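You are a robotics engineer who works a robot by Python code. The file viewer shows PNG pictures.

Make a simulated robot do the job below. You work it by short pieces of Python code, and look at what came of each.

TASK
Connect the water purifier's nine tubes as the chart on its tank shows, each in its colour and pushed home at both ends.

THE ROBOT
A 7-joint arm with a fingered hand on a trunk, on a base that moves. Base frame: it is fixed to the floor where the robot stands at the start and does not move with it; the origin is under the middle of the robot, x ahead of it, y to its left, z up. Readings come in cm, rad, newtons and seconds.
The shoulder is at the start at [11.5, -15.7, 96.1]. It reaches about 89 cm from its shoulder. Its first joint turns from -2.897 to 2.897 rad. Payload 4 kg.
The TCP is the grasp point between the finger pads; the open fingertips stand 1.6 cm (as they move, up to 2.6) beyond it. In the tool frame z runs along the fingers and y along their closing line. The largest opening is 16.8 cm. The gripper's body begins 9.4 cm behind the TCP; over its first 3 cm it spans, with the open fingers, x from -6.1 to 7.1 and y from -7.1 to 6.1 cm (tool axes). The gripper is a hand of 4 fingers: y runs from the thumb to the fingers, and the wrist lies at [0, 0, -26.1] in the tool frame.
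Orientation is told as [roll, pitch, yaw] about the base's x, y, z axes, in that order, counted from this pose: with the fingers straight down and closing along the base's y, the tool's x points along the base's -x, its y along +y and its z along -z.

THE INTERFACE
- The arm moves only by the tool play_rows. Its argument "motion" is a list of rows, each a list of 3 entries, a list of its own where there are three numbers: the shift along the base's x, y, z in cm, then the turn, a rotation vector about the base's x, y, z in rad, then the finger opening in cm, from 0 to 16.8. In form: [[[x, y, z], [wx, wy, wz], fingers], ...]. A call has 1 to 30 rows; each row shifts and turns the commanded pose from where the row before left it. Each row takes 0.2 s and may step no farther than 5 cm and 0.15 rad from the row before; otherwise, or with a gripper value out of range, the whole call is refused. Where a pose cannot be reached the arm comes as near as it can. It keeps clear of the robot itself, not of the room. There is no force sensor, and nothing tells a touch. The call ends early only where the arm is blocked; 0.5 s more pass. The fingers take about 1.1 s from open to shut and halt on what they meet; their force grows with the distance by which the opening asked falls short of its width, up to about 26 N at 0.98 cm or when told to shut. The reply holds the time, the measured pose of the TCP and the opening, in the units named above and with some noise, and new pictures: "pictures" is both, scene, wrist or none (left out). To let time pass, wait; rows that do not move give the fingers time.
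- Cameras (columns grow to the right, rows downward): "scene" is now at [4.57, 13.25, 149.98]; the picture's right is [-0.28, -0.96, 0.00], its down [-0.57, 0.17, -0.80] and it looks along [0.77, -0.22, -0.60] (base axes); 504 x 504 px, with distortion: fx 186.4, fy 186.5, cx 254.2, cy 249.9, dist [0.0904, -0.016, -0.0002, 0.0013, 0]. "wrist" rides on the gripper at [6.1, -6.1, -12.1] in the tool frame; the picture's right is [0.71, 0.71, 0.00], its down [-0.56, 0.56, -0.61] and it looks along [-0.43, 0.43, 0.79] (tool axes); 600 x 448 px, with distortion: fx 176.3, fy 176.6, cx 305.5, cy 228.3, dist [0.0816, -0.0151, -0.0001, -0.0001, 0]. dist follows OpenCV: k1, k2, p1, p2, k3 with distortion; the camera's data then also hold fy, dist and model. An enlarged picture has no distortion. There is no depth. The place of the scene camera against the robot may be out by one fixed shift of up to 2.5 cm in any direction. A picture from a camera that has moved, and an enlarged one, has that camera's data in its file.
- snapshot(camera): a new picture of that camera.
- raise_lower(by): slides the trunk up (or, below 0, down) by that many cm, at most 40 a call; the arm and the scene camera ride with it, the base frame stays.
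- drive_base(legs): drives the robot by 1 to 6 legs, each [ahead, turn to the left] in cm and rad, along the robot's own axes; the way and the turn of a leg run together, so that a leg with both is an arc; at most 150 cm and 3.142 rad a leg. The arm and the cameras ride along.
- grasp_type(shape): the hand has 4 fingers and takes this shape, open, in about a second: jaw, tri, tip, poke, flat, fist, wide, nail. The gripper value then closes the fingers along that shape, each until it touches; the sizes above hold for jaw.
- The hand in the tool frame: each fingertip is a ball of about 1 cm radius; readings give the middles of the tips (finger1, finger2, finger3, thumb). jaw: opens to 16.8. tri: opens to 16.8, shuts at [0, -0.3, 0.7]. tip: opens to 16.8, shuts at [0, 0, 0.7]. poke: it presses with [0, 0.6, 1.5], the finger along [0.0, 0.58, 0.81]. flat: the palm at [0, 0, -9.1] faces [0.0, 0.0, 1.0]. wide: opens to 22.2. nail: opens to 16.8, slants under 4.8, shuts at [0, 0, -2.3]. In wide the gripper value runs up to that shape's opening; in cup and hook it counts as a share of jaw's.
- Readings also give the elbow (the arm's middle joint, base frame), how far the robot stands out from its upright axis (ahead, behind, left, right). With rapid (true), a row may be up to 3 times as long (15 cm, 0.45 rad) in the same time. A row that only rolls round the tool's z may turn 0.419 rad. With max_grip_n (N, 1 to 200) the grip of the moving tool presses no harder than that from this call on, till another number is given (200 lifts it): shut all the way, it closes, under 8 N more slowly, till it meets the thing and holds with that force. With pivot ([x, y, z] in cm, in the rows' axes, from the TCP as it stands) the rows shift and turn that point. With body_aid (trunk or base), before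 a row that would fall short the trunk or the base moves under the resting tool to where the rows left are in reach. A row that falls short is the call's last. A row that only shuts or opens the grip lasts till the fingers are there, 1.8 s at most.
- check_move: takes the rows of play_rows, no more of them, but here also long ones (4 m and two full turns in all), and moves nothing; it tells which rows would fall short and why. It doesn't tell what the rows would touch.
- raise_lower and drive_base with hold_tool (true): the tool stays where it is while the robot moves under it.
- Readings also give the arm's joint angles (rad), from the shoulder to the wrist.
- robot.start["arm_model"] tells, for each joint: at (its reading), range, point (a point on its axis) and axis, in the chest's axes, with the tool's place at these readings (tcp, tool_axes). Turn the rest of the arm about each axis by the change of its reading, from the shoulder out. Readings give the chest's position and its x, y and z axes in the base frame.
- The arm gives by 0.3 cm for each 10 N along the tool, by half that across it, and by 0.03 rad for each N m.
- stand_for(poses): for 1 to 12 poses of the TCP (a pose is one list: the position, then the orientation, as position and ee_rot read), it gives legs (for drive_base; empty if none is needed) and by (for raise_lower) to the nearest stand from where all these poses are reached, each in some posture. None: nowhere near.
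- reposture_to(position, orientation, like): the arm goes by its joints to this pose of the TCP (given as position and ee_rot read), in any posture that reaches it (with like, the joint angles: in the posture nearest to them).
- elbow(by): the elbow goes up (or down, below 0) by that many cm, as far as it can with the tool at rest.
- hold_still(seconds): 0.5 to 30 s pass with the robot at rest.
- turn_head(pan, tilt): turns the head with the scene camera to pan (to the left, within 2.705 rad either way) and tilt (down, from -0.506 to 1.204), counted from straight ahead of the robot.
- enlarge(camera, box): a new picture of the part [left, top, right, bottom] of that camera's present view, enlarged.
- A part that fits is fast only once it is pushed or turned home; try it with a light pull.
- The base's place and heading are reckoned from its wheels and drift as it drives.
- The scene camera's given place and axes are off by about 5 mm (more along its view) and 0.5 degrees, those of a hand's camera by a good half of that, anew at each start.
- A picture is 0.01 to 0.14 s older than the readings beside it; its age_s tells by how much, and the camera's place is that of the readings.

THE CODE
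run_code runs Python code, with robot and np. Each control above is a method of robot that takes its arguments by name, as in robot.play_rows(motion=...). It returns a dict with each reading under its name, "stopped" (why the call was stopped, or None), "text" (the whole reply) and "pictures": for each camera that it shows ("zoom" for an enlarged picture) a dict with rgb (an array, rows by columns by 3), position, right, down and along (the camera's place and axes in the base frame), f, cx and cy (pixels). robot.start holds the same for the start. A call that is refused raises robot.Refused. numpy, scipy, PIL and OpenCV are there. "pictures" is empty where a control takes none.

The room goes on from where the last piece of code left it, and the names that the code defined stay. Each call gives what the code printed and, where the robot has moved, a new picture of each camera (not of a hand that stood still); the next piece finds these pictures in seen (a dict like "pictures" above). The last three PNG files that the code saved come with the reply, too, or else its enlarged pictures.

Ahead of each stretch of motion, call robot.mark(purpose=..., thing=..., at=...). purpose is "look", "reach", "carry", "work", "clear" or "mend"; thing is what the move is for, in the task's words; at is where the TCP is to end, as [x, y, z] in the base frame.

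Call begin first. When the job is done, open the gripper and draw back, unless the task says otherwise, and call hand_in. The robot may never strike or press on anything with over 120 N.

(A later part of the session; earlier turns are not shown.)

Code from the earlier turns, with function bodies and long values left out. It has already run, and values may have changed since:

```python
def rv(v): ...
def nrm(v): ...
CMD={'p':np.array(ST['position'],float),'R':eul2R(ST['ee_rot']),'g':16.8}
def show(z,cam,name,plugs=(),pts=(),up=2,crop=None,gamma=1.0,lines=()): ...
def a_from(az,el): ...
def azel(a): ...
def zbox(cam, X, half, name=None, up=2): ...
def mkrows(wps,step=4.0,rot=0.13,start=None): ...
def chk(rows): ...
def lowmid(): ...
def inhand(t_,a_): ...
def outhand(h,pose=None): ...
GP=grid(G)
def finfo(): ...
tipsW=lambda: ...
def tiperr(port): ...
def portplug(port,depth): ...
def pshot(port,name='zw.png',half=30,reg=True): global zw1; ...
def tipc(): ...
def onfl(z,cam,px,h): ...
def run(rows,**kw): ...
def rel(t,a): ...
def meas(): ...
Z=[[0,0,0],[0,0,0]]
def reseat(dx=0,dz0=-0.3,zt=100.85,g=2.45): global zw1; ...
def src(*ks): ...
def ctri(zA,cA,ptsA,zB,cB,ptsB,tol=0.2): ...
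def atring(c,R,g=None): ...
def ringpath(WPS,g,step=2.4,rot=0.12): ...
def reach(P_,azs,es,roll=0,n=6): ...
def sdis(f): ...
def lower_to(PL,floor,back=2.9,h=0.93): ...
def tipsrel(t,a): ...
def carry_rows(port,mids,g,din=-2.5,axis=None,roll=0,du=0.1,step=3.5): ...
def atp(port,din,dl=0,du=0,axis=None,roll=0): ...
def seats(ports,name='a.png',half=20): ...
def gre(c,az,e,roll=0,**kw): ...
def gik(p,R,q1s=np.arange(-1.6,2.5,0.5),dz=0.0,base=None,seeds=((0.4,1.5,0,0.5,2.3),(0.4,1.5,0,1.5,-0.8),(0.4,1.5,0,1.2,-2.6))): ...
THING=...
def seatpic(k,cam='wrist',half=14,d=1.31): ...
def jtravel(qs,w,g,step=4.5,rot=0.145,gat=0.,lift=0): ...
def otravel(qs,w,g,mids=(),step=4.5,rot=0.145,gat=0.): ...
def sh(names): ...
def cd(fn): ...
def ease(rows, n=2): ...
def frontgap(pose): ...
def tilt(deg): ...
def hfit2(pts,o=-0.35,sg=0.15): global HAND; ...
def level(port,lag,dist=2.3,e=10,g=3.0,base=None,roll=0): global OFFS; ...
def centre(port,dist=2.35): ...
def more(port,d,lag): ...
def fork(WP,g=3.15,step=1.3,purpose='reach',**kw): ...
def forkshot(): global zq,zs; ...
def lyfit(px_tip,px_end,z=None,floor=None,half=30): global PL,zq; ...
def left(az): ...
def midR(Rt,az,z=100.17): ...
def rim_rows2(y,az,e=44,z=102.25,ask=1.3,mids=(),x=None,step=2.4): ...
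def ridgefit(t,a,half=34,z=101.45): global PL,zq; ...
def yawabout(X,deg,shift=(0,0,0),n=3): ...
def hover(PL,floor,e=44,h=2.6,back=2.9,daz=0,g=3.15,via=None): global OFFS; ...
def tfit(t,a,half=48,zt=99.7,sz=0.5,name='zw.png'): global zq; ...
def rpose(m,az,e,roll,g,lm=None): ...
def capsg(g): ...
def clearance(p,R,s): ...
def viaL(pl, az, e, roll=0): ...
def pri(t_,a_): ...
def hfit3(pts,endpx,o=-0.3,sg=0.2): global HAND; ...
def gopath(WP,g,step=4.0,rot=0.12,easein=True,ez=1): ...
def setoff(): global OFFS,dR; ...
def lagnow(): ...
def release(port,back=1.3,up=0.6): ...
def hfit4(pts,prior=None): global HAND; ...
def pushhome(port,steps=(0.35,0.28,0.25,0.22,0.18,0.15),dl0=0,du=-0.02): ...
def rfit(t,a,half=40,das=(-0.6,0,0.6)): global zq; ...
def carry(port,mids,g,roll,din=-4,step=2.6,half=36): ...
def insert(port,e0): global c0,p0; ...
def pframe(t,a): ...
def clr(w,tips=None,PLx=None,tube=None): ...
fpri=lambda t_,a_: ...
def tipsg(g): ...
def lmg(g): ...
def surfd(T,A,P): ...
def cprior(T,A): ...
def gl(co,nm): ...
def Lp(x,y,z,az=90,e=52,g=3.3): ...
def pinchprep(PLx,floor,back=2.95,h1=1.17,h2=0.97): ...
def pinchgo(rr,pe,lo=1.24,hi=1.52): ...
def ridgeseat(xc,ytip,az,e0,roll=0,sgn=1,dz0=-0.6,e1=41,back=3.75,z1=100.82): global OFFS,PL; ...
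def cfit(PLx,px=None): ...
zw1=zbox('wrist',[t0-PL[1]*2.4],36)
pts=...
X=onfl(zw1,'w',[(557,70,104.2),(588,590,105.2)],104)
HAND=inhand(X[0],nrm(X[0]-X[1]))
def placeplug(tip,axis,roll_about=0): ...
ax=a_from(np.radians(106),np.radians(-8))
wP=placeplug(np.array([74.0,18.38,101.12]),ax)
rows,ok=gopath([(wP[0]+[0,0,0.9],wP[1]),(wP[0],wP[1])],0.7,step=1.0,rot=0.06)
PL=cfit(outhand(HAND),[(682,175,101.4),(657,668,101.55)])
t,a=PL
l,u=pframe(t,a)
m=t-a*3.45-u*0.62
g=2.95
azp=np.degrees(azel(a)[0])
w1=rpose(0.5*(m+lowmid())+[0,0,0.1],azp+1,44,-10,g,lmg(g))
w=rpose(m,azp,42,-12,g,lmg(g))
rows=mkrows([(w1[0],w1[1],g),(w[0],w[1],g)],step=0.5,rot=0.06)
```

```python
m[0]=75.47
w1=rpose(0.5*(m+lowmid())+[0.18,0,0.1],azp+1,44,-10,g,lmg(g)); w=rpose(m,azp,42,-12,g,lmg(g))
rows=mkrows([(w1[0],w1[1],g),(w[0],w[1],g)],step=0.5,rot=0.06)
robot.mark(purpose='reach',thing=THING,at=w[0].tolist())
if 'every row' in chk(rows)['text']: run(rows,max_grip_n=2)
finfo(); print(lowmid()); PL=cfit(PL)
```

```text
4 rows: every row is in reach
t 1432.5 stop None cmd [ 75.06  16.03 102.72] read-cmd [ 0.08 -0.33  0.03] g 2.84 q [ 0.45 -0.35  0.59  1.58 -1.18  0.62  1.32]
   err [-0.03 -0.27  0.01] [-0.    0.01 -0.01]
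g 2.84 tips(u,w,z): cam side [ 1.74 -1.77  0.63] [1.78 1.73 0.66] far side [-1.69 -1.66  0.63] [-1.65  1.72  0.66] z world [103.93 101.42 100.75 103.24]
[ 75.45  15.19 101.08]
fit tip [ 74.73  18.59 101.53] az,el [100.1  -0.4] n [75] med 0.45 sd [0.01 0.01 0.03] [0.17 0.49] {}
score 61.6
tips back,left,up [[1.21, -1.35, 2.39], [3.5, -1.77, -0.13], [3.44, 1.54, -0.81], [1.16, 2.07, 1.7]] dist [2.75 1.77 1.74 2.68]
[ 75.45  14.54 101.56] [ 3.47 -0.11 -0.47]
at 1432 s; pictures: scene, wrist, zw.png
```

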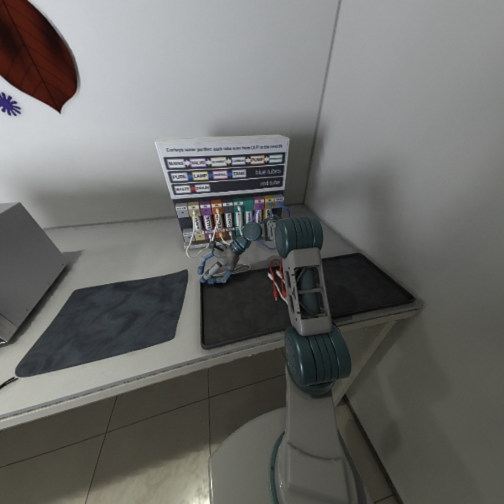

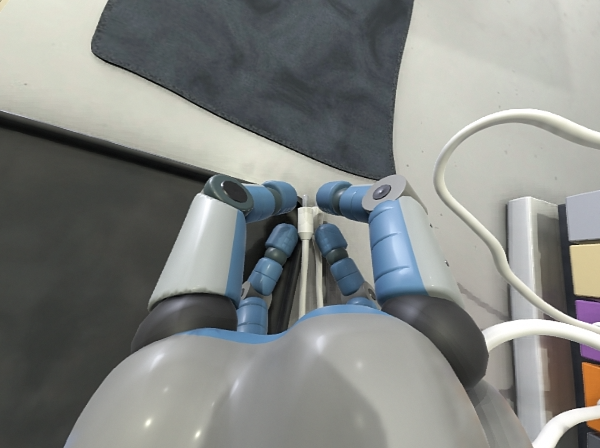

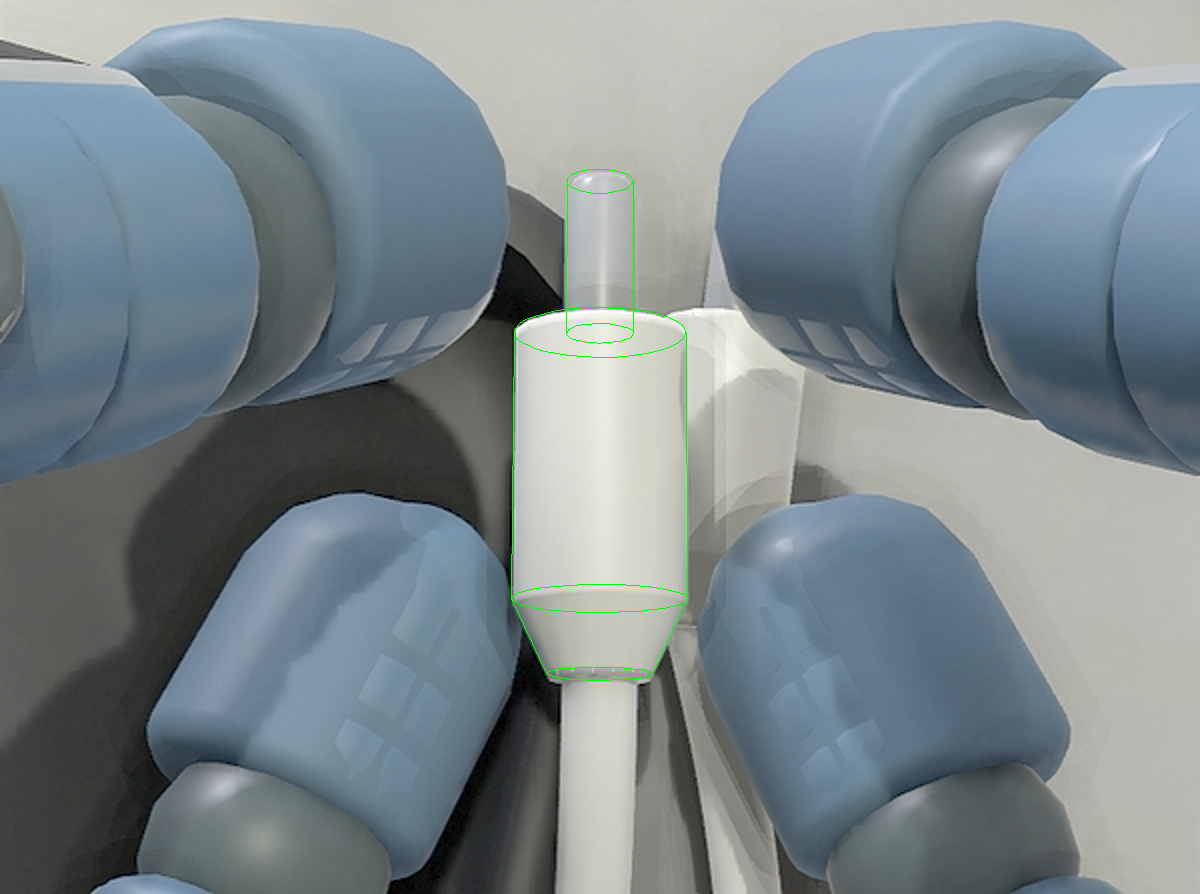

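```python
run([[[0.02,-0.1,-0.15],[0,0,0],2.95]],max_grip_n=8,quiet=True); finfo(); print(rel(*PL))
def cagelift(yaw=-0.09):
    run([Z+[2.0],Z+[1.4]],max_grip_n=8,quiet=True); finfo()
    robot.mark(purpose='carry',thing=THING,at=(CMD['p']+[0,0,2.85]).tolist())
    run([[[0,0,0.15],[0,0,0],0.7],[[0,0,0.4],[0,0,0],0.7],[[0,0,0.9],[0,0,yaw/3],0.7],[[0,0,1.4],[0,0,yaw*2/3],0.7]],max_grip_n=14,quiet=True); finfo()
    globals()['zw1']=zbox('wrist',[tipc()+meas()[1][:,2]*0.3],36); show(zw1,'w','zw.png',gamma=0.6)
cagelift()
```

```text
g 2.84 tips(u,w,z): cam side [ 1.74 -1.77  0.63] [1.78 1.73 0.66] far side [-1.69 -1.66  0.63] [-1.65  1.72  0.66] z world [103.8  101.29 100.61 103.1 ]
[ 3.53 -0.05 -0.62]
g 2.5 tips(u,w,z): cam side [ 0.82 -0.79  0.19] [0.96 1.02 0.27] far side [-1.21 -1.27  0.54] [-1.39  1.4   0.51] z world [103.2  101.59 100.94 102.88]
g 2.35 tips(u,w,z): cam side [ 0.68 -0.62  0.09] [0.75 0.74 0.22] far side [-1.17 -1.25  0.46] [-1.39  1.4   0.51] z world [105.84 104.38 103.65 105.53]
at 1445 s; pictures: scene, wrist, zw.png
```

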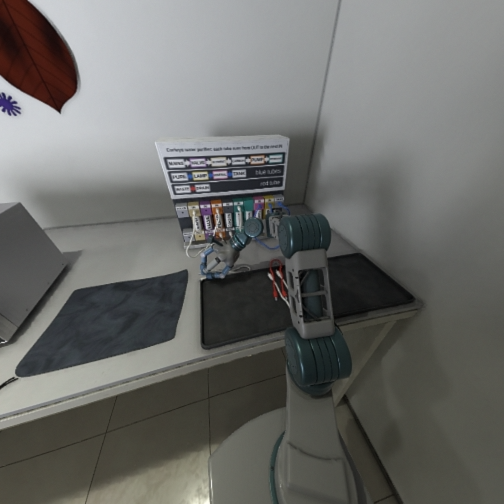

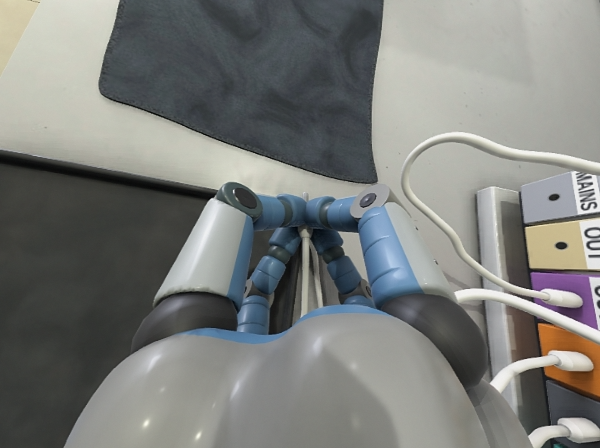

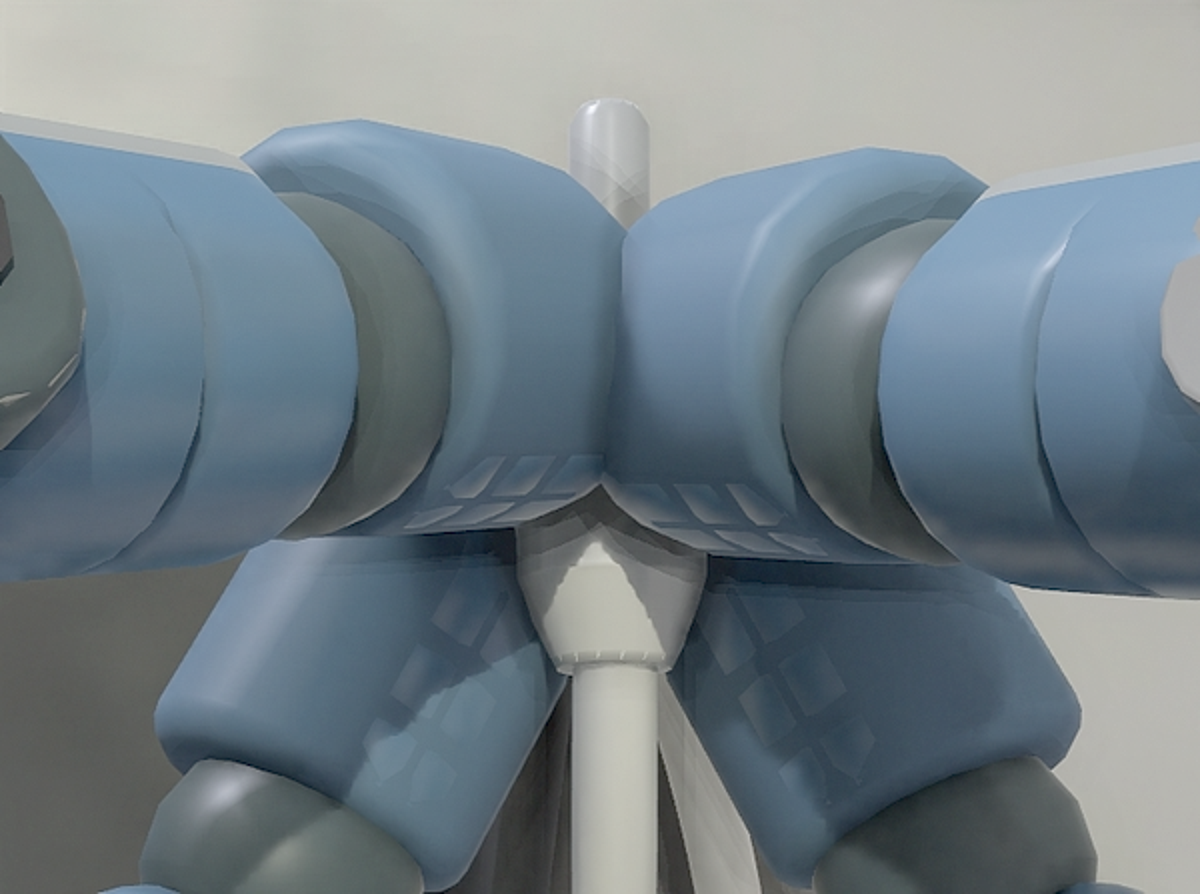

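```python
pts=[('tip',(608,98)),('pin',(570,140)),('pin',(649,140)),('pin',(649,195)),('side',(516,540)),('side',(707,560)),('cone',(535,625)),('cone',(690,625)),('end',(612,661)),('end',(575,665)),('end',(655,665))]
X=onfl(zw1,'w',[(608,108,104.3),(614,680,104.7)],104)
HAND=inhand(X[0],nrm(X[0]-X[1])); PL=hfit4(pts); print(surfd(*PL,tipsW()))
rowsA,okA=gopath([((75.3,14.5,113),76,36),((75.8,12.5,125),46,27),((77,13,138),22,19),((79,19,144),14,16)],0.7,step=3.6,ez=2)
print(okA,len(rowsA))
if okA:
    robot.mark(purpose='carry',thing=THING,at=[79,19,144])
    run(rowsA,max_grip_n=14); finfo()
    zs=zbox('scene',[np.array([78,18,118.])],75); show(zs,'s','zs.png',gamma=0.8)
```

```text
fit [ 74.83  18.64 104.38] [97.   5.8] res [-0.6 -2.4  1.1  1.5 -0.8  1.1  0.2 -0.8 -1.6  0.7  1. ] sd [0.01 0.01 0.04] [0.34 1.45]
back 3.50 left 0.03 up -0.01 tip uwz [1.33 0.08 2.82] theta 48.1 lat 0.5
tips back,left,up [[2.32, -0.34, 1.7], [3.45, -1.25, 0.35], [3.55, 1.31, -0.37], [2.16, 0.98, 1.37]] dist [1.73 1.3  1.36 1.69]
[1.03 0.6  0.66 0.99]
19 rows: every row is in reach
True 19
t 1448.9 stop None cmd [ 79.  19. 144.] read-cmd [-0.07 -0.33  0.02] g 2.39 q [-0.38  0.02 -0.31  1.48  0.16  0.68  2.29]
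   err [ 0.01 -0.45 -0.17] [ 0.  0. -0.]
g 2.39 tips(u,w,z): cam side [ 0.68 -0.62  0.09] [0.99 0.85 0.32] far side [-1.17 -1.25  0.46] [-1.39  1.4   0.51] z world [144.45 142.57 142.36 144.69]
at 1449 s; pictures: scene, wrist, zs.png
```

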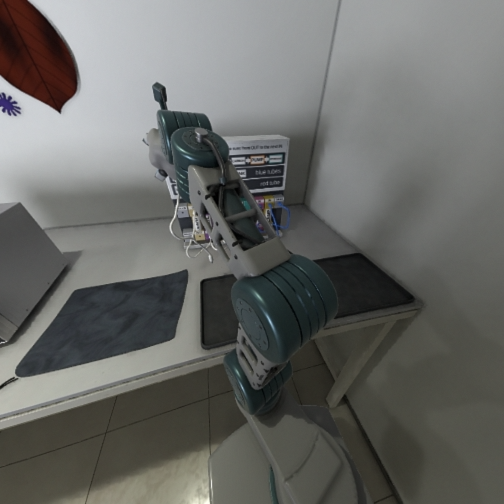

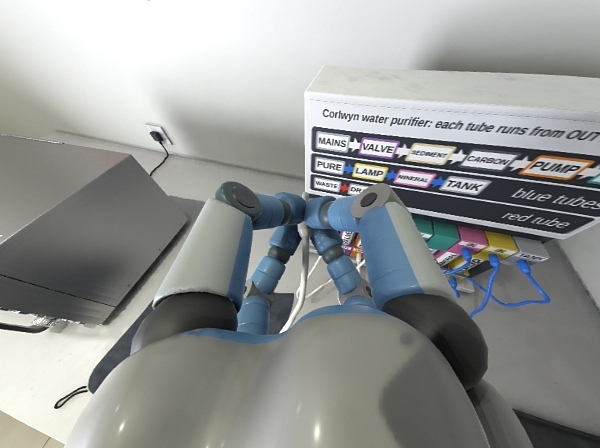

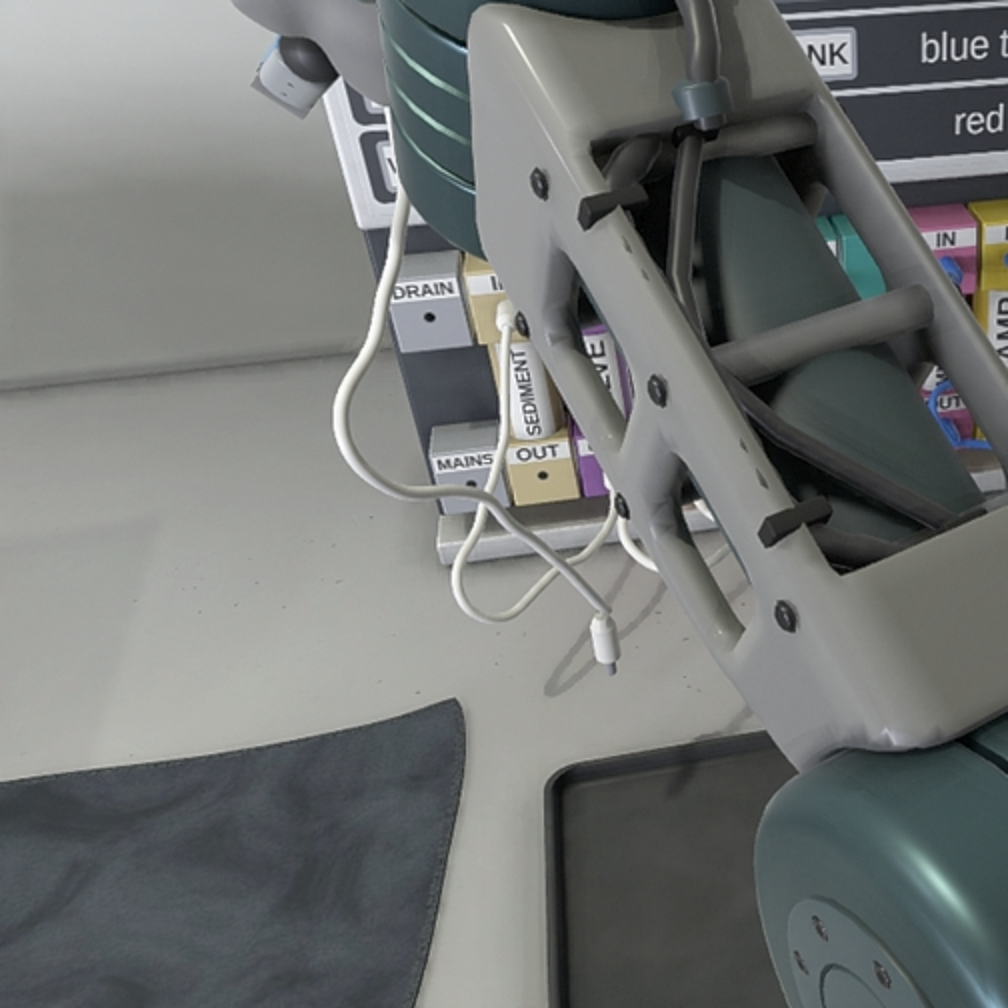

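```python
rowsA,okA=gopath([((84,32,143),16,16),((88,40.5,140),18,16),((89,41,136.5),18,16)],0.7,step=3.6,ez=2)
print(okA,len(rowsA))
if okA:
    robot.mark(purpose='carry',thing=THING,at=[89,41,136.5])
    run(rowsA,max_grip_n=14); finfo()
    zs=zbox('scene',[np.array([88,32,112.])],62); show(zs,'s','zs.png',gamma=0.8)
```

```text
12 rows: every row is in reach
True 12
t 1454.5 stop None cmd [ 89.   41.  136.5] read-cmd [-0.07 -0.28 -0.01] g 2.4 q [-0.68  0.01  0.36  0.98  0.41  0.49  2.27]
   err [-0.02 -0.31 -0.07] [ 0.    0.01 -0.01]
g 2.4 tips(u,w,z): cam side [ 0.74 -0.7   0.07] [0.96 0.93 0.22] far side [-1.17 -1.25  0.46] [-1.31  1.28  0.47] z world [137.12 135.18 135.05 137.3 ]
at 1455 s; pictures: scene, wrist, zs.png
```

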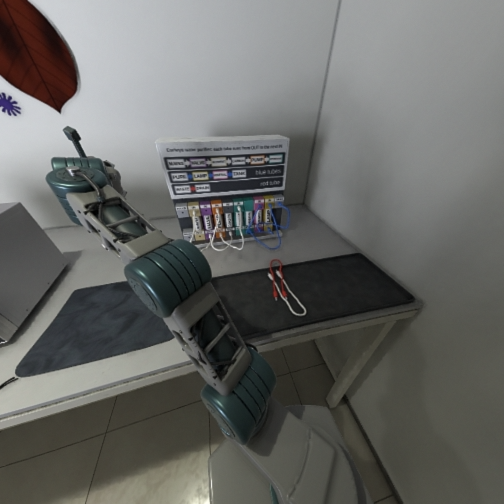

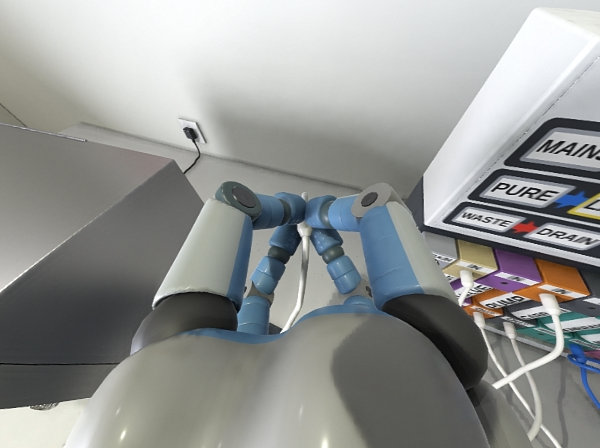

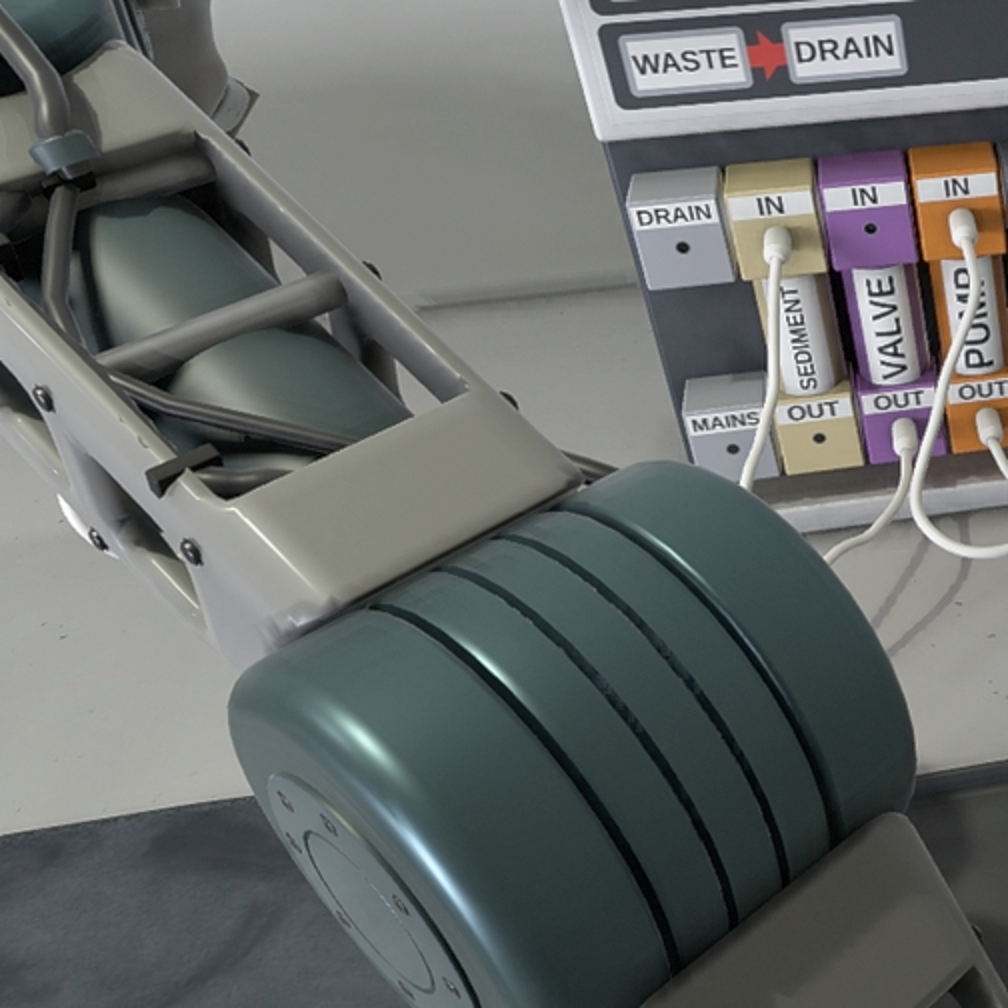

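```python
port='B1'; ROLL=-18; OFFS=np.array([-0.07,-0.3,0.0]); dR=np.eye(3)
zw1=zbox('wrist',[tipc()+meas()[1][:,2]*0.3],36); show(zw1,'w','zw0.png',[outhand(HAND)],gamma=0.6)
w=atp(port,1.3,0,0,tilt(1),ROLL); frontgap(w); print(w[0])
mids=[((88.7,40,132.5),15,17),((88,34,127),6,19),((88.5,29,119),-4,29),((91,24.5,111.5),-12,38)]
carry(port,mids,0.7,ROLL)
```

```text
[(-0.35, 107.4), (-0.13, 108.5), (-0.07, 107.9), (0.03, 108.5), (0.11, 109.5)] cam gap 3.5 121.2
[ 98.58  17.35 107.27]
16 rows: every row is in reach
True 20 [ 93.27  17.55 107.34]
t 1462.7 stop None cmd [ 93.27  17.55 107.34] read-cmd [-0.03 -0.17 -0.05] g 1.8 q [-0.56  0.11  0.58  1.33  0.67  0.51  2.19]
   err [ 0.03 -0.28 -0.11] [ 0. -0. -0.]
g 1.8 tips(u,w,z): cam side [ 0.7  -0.71  0.19] [0.85 0.89 0.34] far side [-1.23 -1.05  0.56] [-1.31  1.29  0.57] z world [107.77 106.35 105.55 107.25]
reg ['B1', 'B0'] [-0.03 -0.09  0.03] sd [0.03 0.02 0.05] rms 0.44
tip-port [-3.92 -0.06  0.01]
at 1463 s; pictures: scene, wrist, zw0.png, zw.png
```

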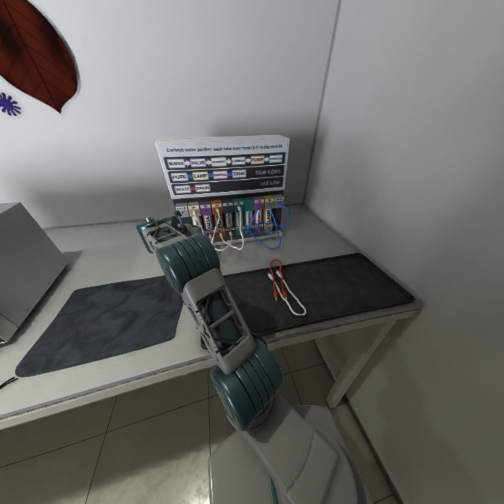

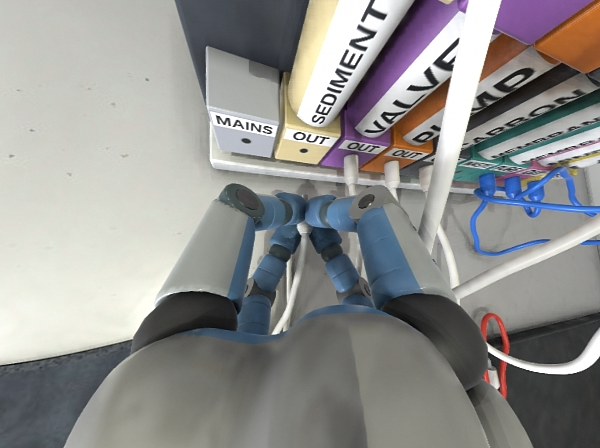

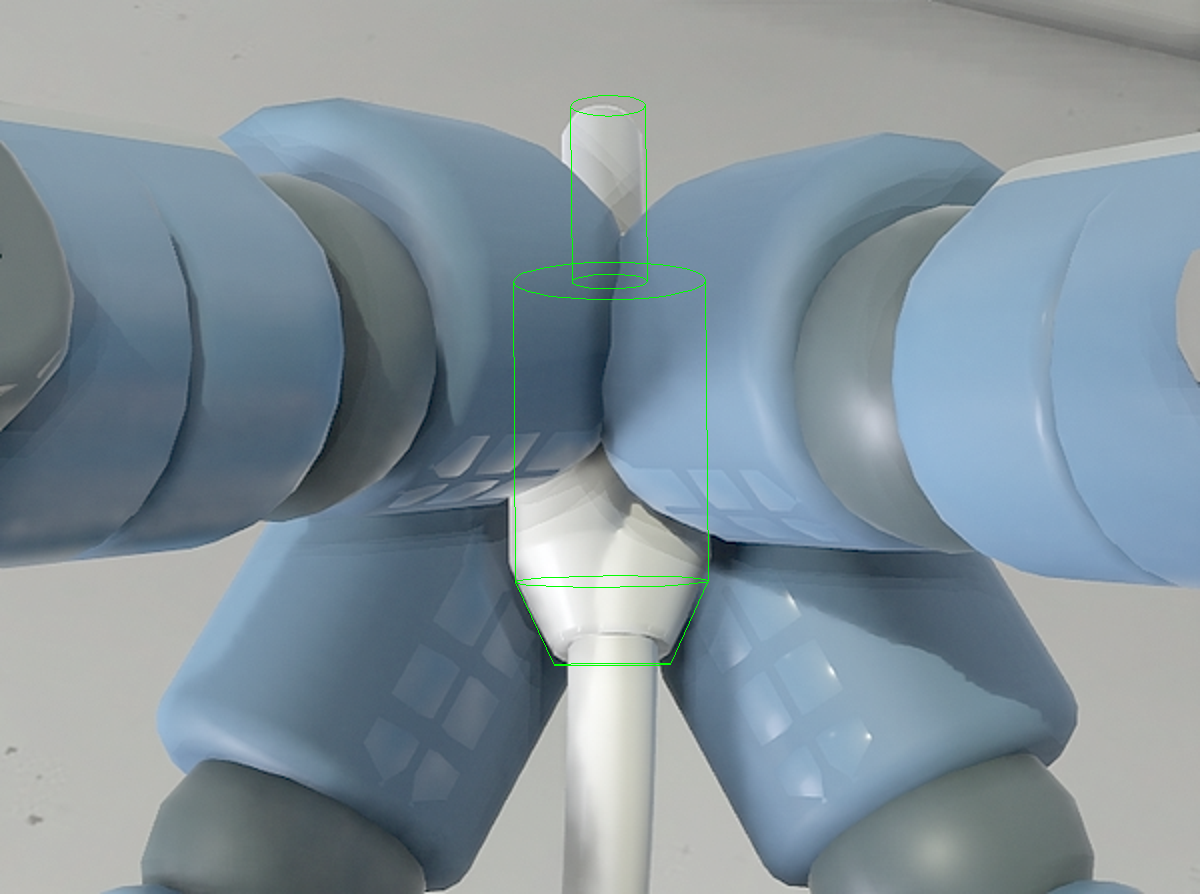

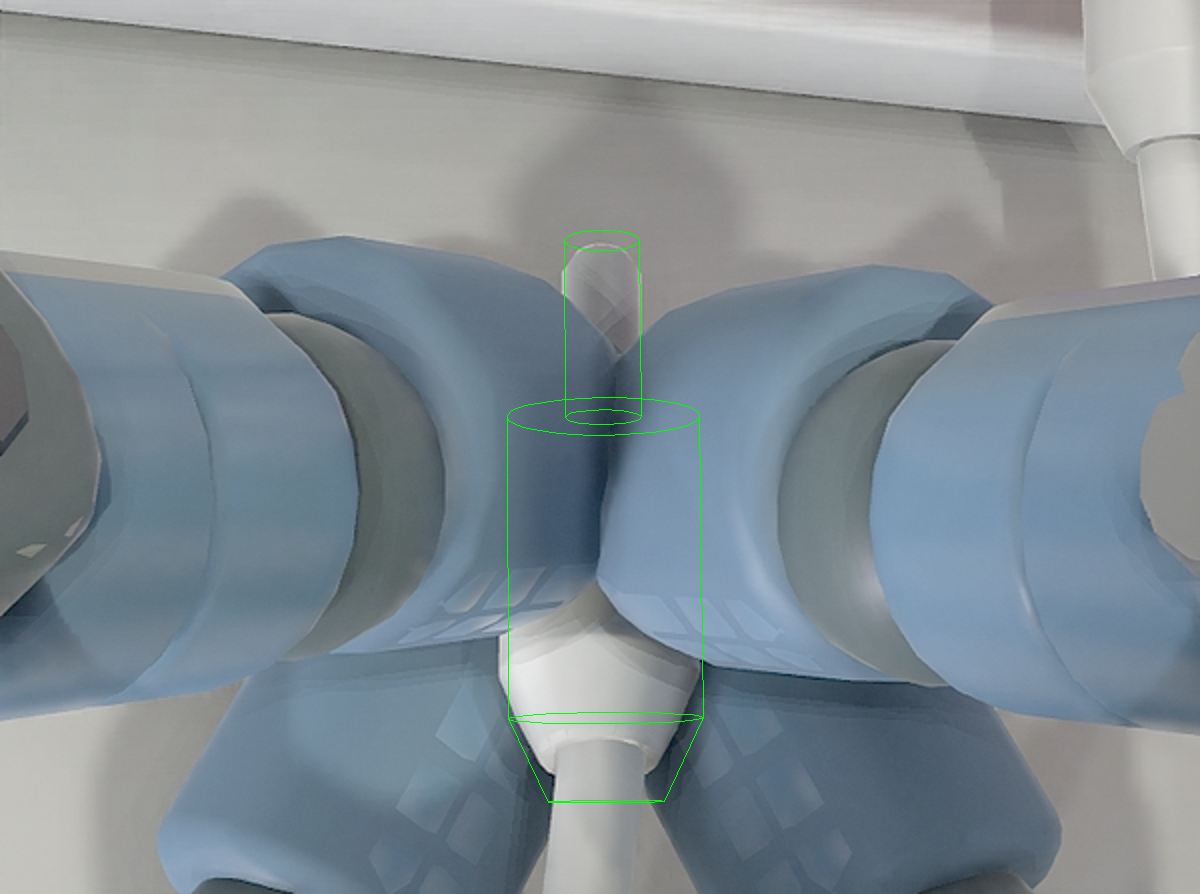

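```python
pts=[('tip',(601,244)),('pin',(562,280)),('pin',(641,282)),('pin',(641,330)),('side',(499,645)),('side',(499,668)),('side',(699,666)),('cone',(517,722)),('cone',(532,755)),('cone',(682,715)),('cone',(668,748))]
X=onfl(zw1,'w',[(601,258,105.3),(598,765,106.7)],106)
for up0 in (None,-0.3,-0.6):
    HAND=inhand(X[0],nrm(X[0]-X[1]))
    def pr(T,A):
        v=lowmid()-T; v=v-(v@A)*A; c_=np.cross(A,tipsW()[2]-tipsW()[1]); c_=nrm(c_)*np.sign(c_[2]); return [] if up0 is None else [(v@c_-up0)/0.01]
    P_=hfit4(pts,pr); print('   ',surfd(*P_,tipsW()))
z2=zbox('wrist',[P_[0]-P_[1]*3.8],17); show(z2,'w','z2.png',[P_],gamma=1.5)
```

```text
fit [ 96.23  16.53 105.53] [ -8.9 -15.3] res [-0.1 -1.1  0.6  0.6  0.2 -0.2 -0.6 -0.2  0.5  0.9 -0.7] sd [0.02 0.02 0.07] [0.44 1.23]
back 3.51 left -0.14 up -0.50 tip uwz [0.93 0.08 3.35] theta 29.9 lat -0.2
tips back,left,up [[2.85, -0.31, 1.56], [3.49, -1.24, -0.08], [3.52, 0.95, -0.92], [2.65, 1.22, 1.09]] dist [1.6  1.24 1.32 1.64]
    [0.9  0.54 0.62 0.94]
fit [ 96.26  16.5  105.44] [ -8.2 -13.4] res [-0.  -0.9  0.4  0.4  1.   0.7 -1.7 -0.2  0.3  0.7 -0.7 -0.1] sd [0.01 0.01 0.03] [0.23 0.49]
back 3.58 left -0.07 up -0.29 tip uwz [0.89 0.08 3.44] theta 32.0 lat -0.2
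tips back,left,up [[2.85, -0.25, 1.74], [3.56, -1.17, 0.12], [3.6, 1.02, -0.71], [2.65, 1.28, 1.27]] dist [1.76 1.17 1.24 1.8 ]
    [1.06 0.48 0.55 1.1 ]
fit [ 96.21  16.55 105.57] [ -9.2 -16.1] res [-0.1 -1.2  0.6  0.7 -0.1 -0.5 -0.2 -0.1  0.6  1.  -0.6  0.1] sd [0.01 0.01 0.03] [0.21 0.45]
back 3.47 left -0.17 up -0.58 tip uwz [0.94 0.08 3.3 ] theta 29.1 lat -0.2
tips back,left,up [[2.84, -0.33, 1.49], [3.45, -1.26, -0.16], [3.49, 0.92, -1.0], [2.64, 1.2, 1.02]] dist [1.53 1.27 1.36 1.58]
    [0.83 0.57 0.66 0.88]
at 1463 s; pictures: z2.png
```

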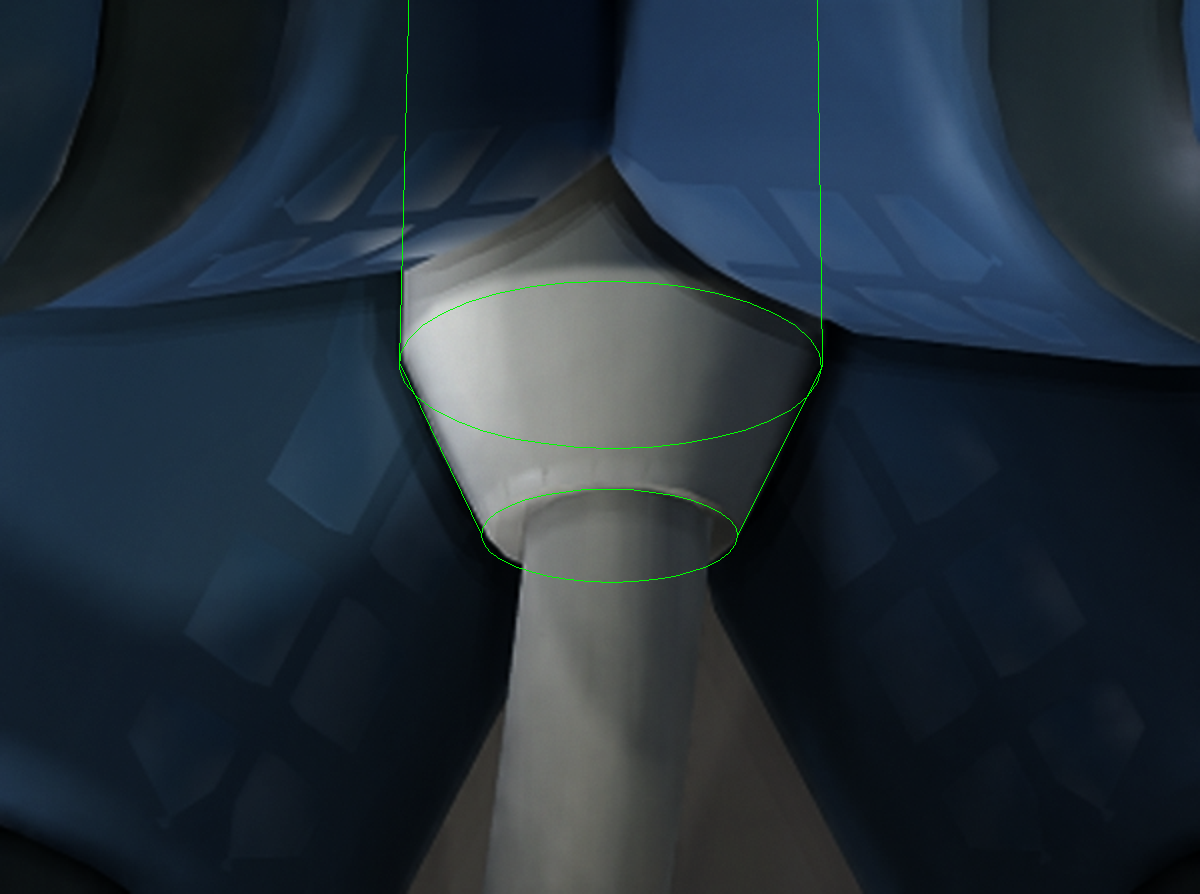

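```python
PL=hfit4(pts); setoff()
w=atp(port,-0.6,0,0.03,tilt(1),ROLL); frontgap(w)
rows=ease(mkrows([(w[0],w[1],0.7,1.0)],rot=0.08),1)
if 'every row' in chk(rows)['text']:
    robot.mark(purpose='carry',thing=THING,at=w[0].tolist())
    run(rows,max_grip_n=14); finfo(); pshot(port,half=30)
```

```text
fit [ 96.23  16.53 105.53] [ -8.9 -15.3] res [-0.1 -1.1  0.6  0.6  0.2 -0.2 -0.6 -0.2  0.5  0.9 -0.7] sd [0.02 0.02 0.07] [0.44 1.23]
back 3.51 left -0.14 up -0.50 tip uwz [0.93 0.08 3.35] theta 29.9 lat -0.2
tips back,left,up [[2.85, -0.31, 1.56], [3.49, -1.24, -0.08], [3.52, 0.95, -0.92], [2.65, 1.22, 1.09]] dist [1.6  1.24 1.32 1.64]
[(2.19, 107.2), (2.39, 107.7), (2.85, 108.2), (2.99, 109.2), (3.0, 106.0)] cam gap 10.4 119.7
6 rows: every row is in reach
t 1464.7 stop None cmd [ 96.12  17.33 107.08] read-cmd [-0.15 -0.19 -0.04] g 1.7 q [-0.54  0.14  0.52  1.64  0.54 -0.02  2.33]
   err [-0.06 -0.23  0.03] [ 0.  0. -0.]
g 1.7 tips(u,w,z): cam side [ 0.72 -0.68  0.31] [0.85 0.89 0.34] far side [-1.12 -1.06  0.63] [-1.31  1.29  0.57] z world [107.79 106.23 105.38 107.4 ]
reg ['B1', 'B0', 'B5'] [-0.01 -0.13 -0.03] sd [0.02 0.01 0.03] rms 0.47
tip-port [-0.69 -0.    0.11]
at 1465 s; pictures: scene, wrist, zw.png
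```

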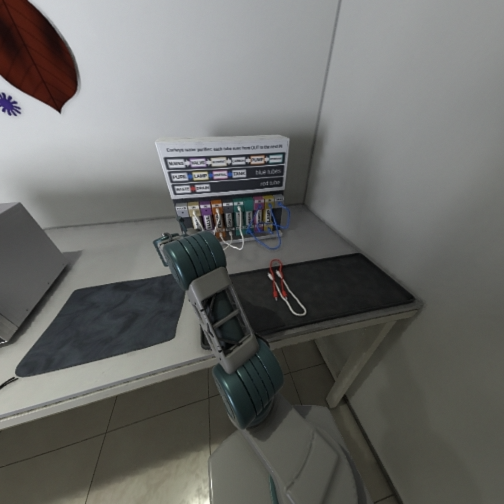

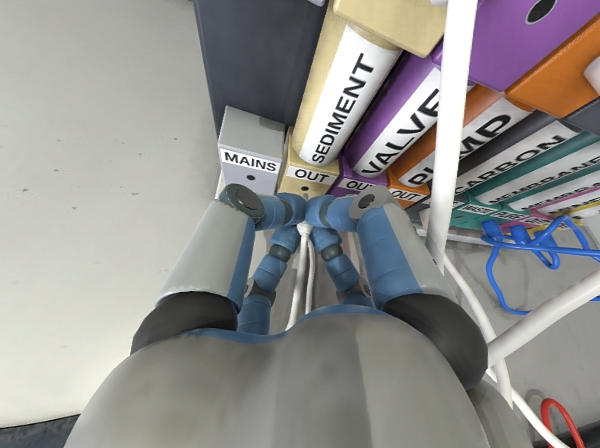

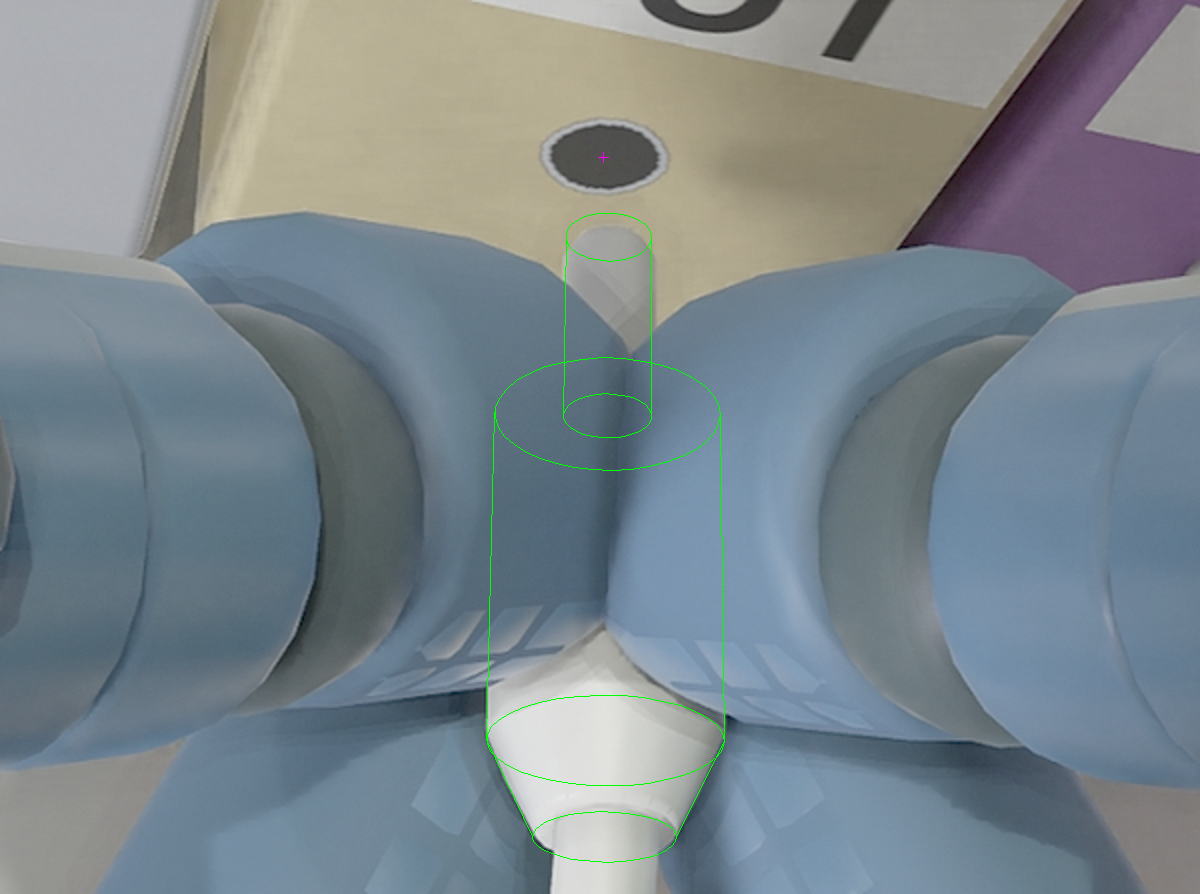

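```python
e0=tiperr(port); e0[2]-=0.05
if insert(port,e0): pushhome(port,du=-0.035)
```

```text
tip [-0.08  0.    0.04] lag [-0.06 -0.36 -0.  ] g 1.7
   cmd 0.59 adv 0.60
reg: no holes
tip [ 0.49 -0.02 -0.01] lag [ 0.12 -0.38 -0.03] g 1.7
   cmd 0.99 adv 1.18
reg: no holes
tip [ 0.79  0.14 -0.  ] lag [ 0.   -0.22  0.02] g 1.66
   cmd 1.41 adv 1.48
reg: no holes
tip [0.99 0.1  0.04] lag [-0.15 -0.25  0.1 ] g 1.69
   cmd 1.76 adv 1.68
reg: no holes
tip [1.1  0.08 0.02] lag [-0.33 -0.26  0.12] g 1.7
   cmd 2.04 adv 1.79
reg: no holes
tip [ 1.14  0.09 -0.09] lag [-0.54 -0.25  0.04] g 1.74
   cmd 2.29 adv 1.83
reg: no holes
tip [1.22 0.1  0.  ] lag [-0.67 -0.23  0.17] g 1.75
   cmd 2.51 adv 1.91
reg: no holes
tip [1.31 0.15 0.  ] lag [-0.76 -0.17  0.21] g 1.78
   cmd 2.69 adv 2.00
reg: no holes
tip [1.42 0.14 0.04] lag [-0.79 -0.18  0.29] g 1.78
   cmd 2.84 adv 2.12
tip-port [1.42 0.14 0.04]
g 1.78 tips(u,w,z): cam side [ 0.53 -0.53  0.07] [0.74 0.84 0.21] far side [-1.08 -1.15  0.47] [-1.31  1.29  0.57] z world [107.6  106.27 105.28 107.28]
at 1471 s; pictures: scene, wrist, zw.png
```

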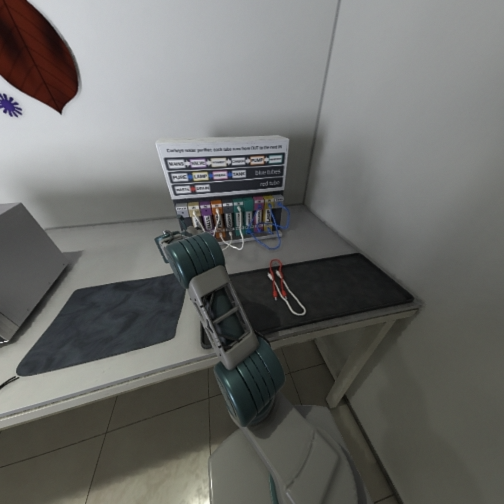

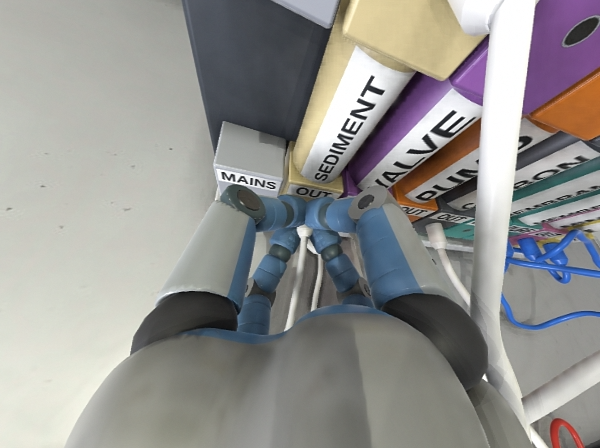

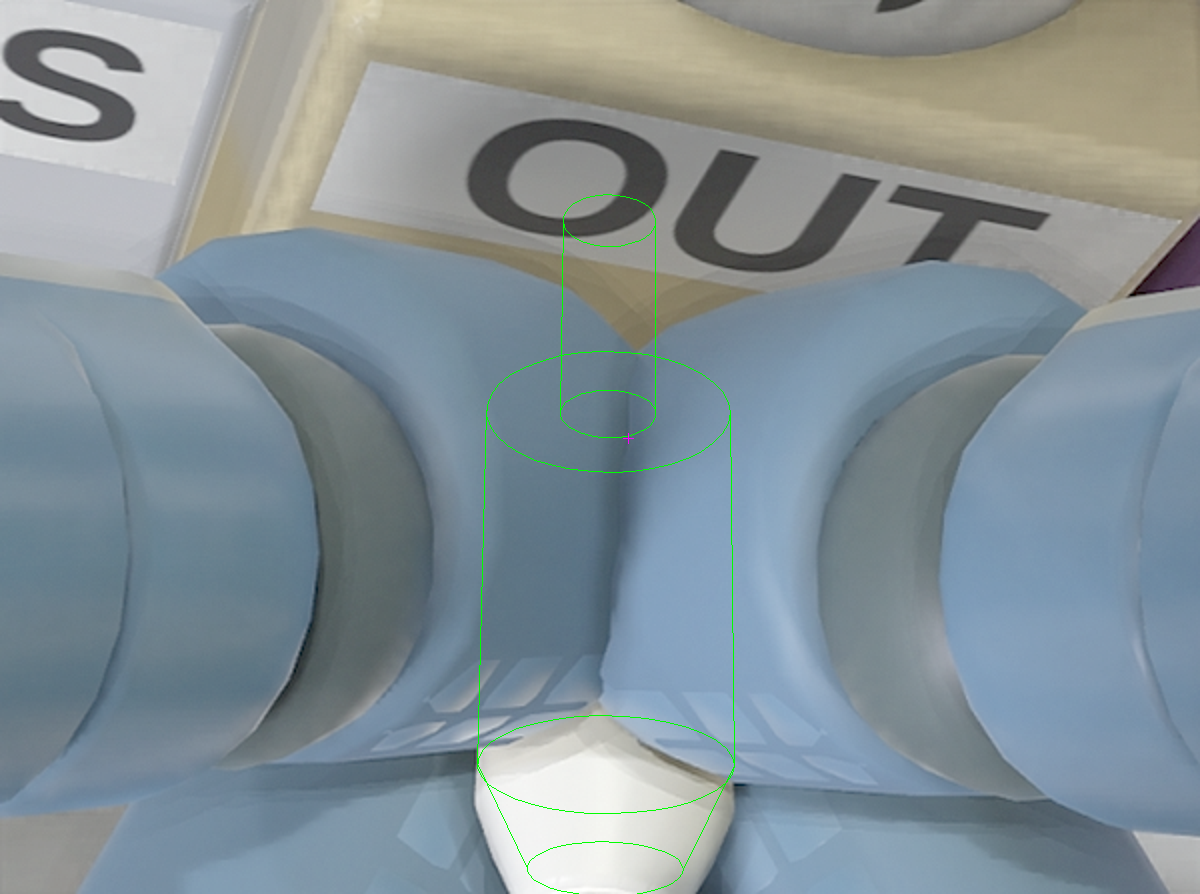

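```python
tH,aH=outhand(HAND)
zw1=zbox('wrist',[tH-aH*3.6],24); show(zw1,'w','zw.png',[portplug(port,1.0)],gamma=1.3,pts=[GP[port]])
```

```text
at 1471 s; pictures: zw.png
```

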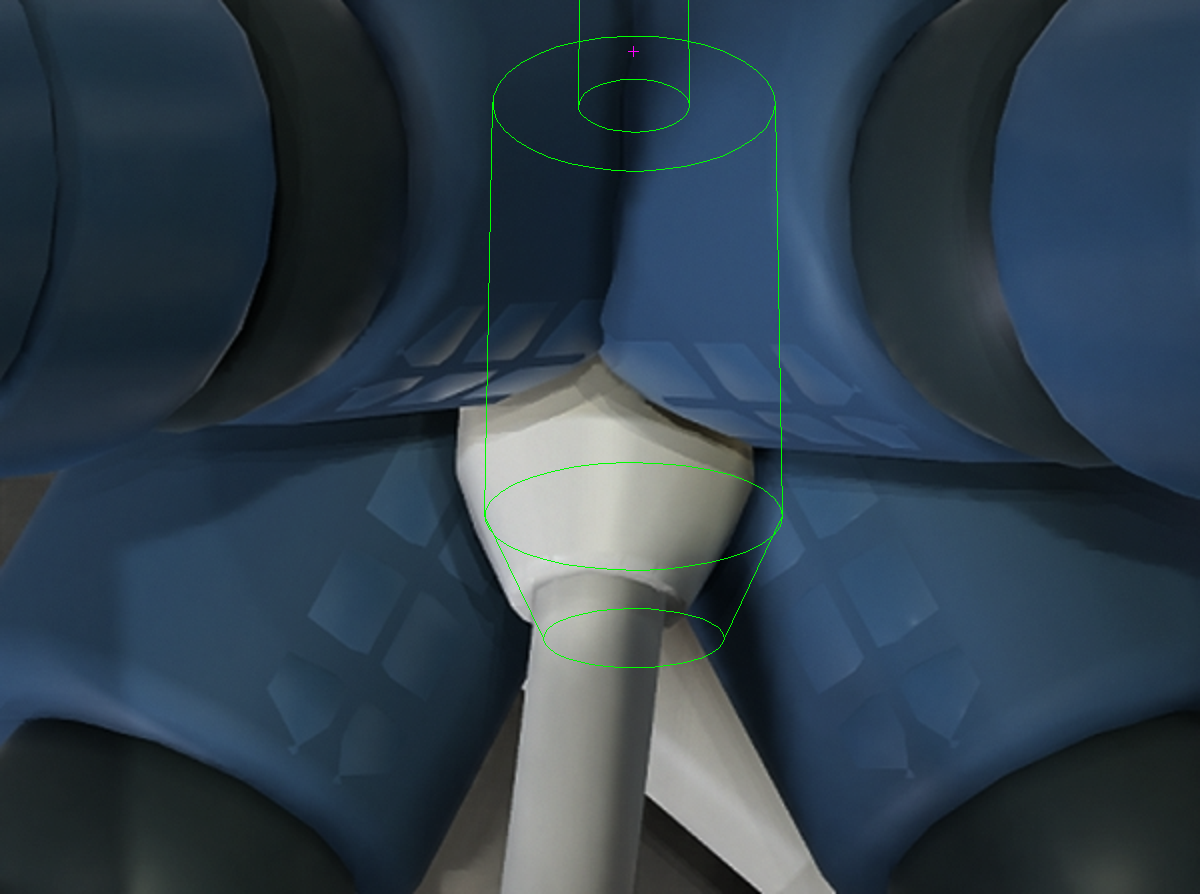

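```python
d=release(port,back=0.5,up=0.3); print(d)
```

```text
reg ['T2'] [ 0.06  0.06 -0.14] sd [0.08 0.1  0.02] rms 0.75
B1 depth 1.15 gap 0.16
1.146334077904004
at 1473 s; pictures: scene, wrist, zw.png
```

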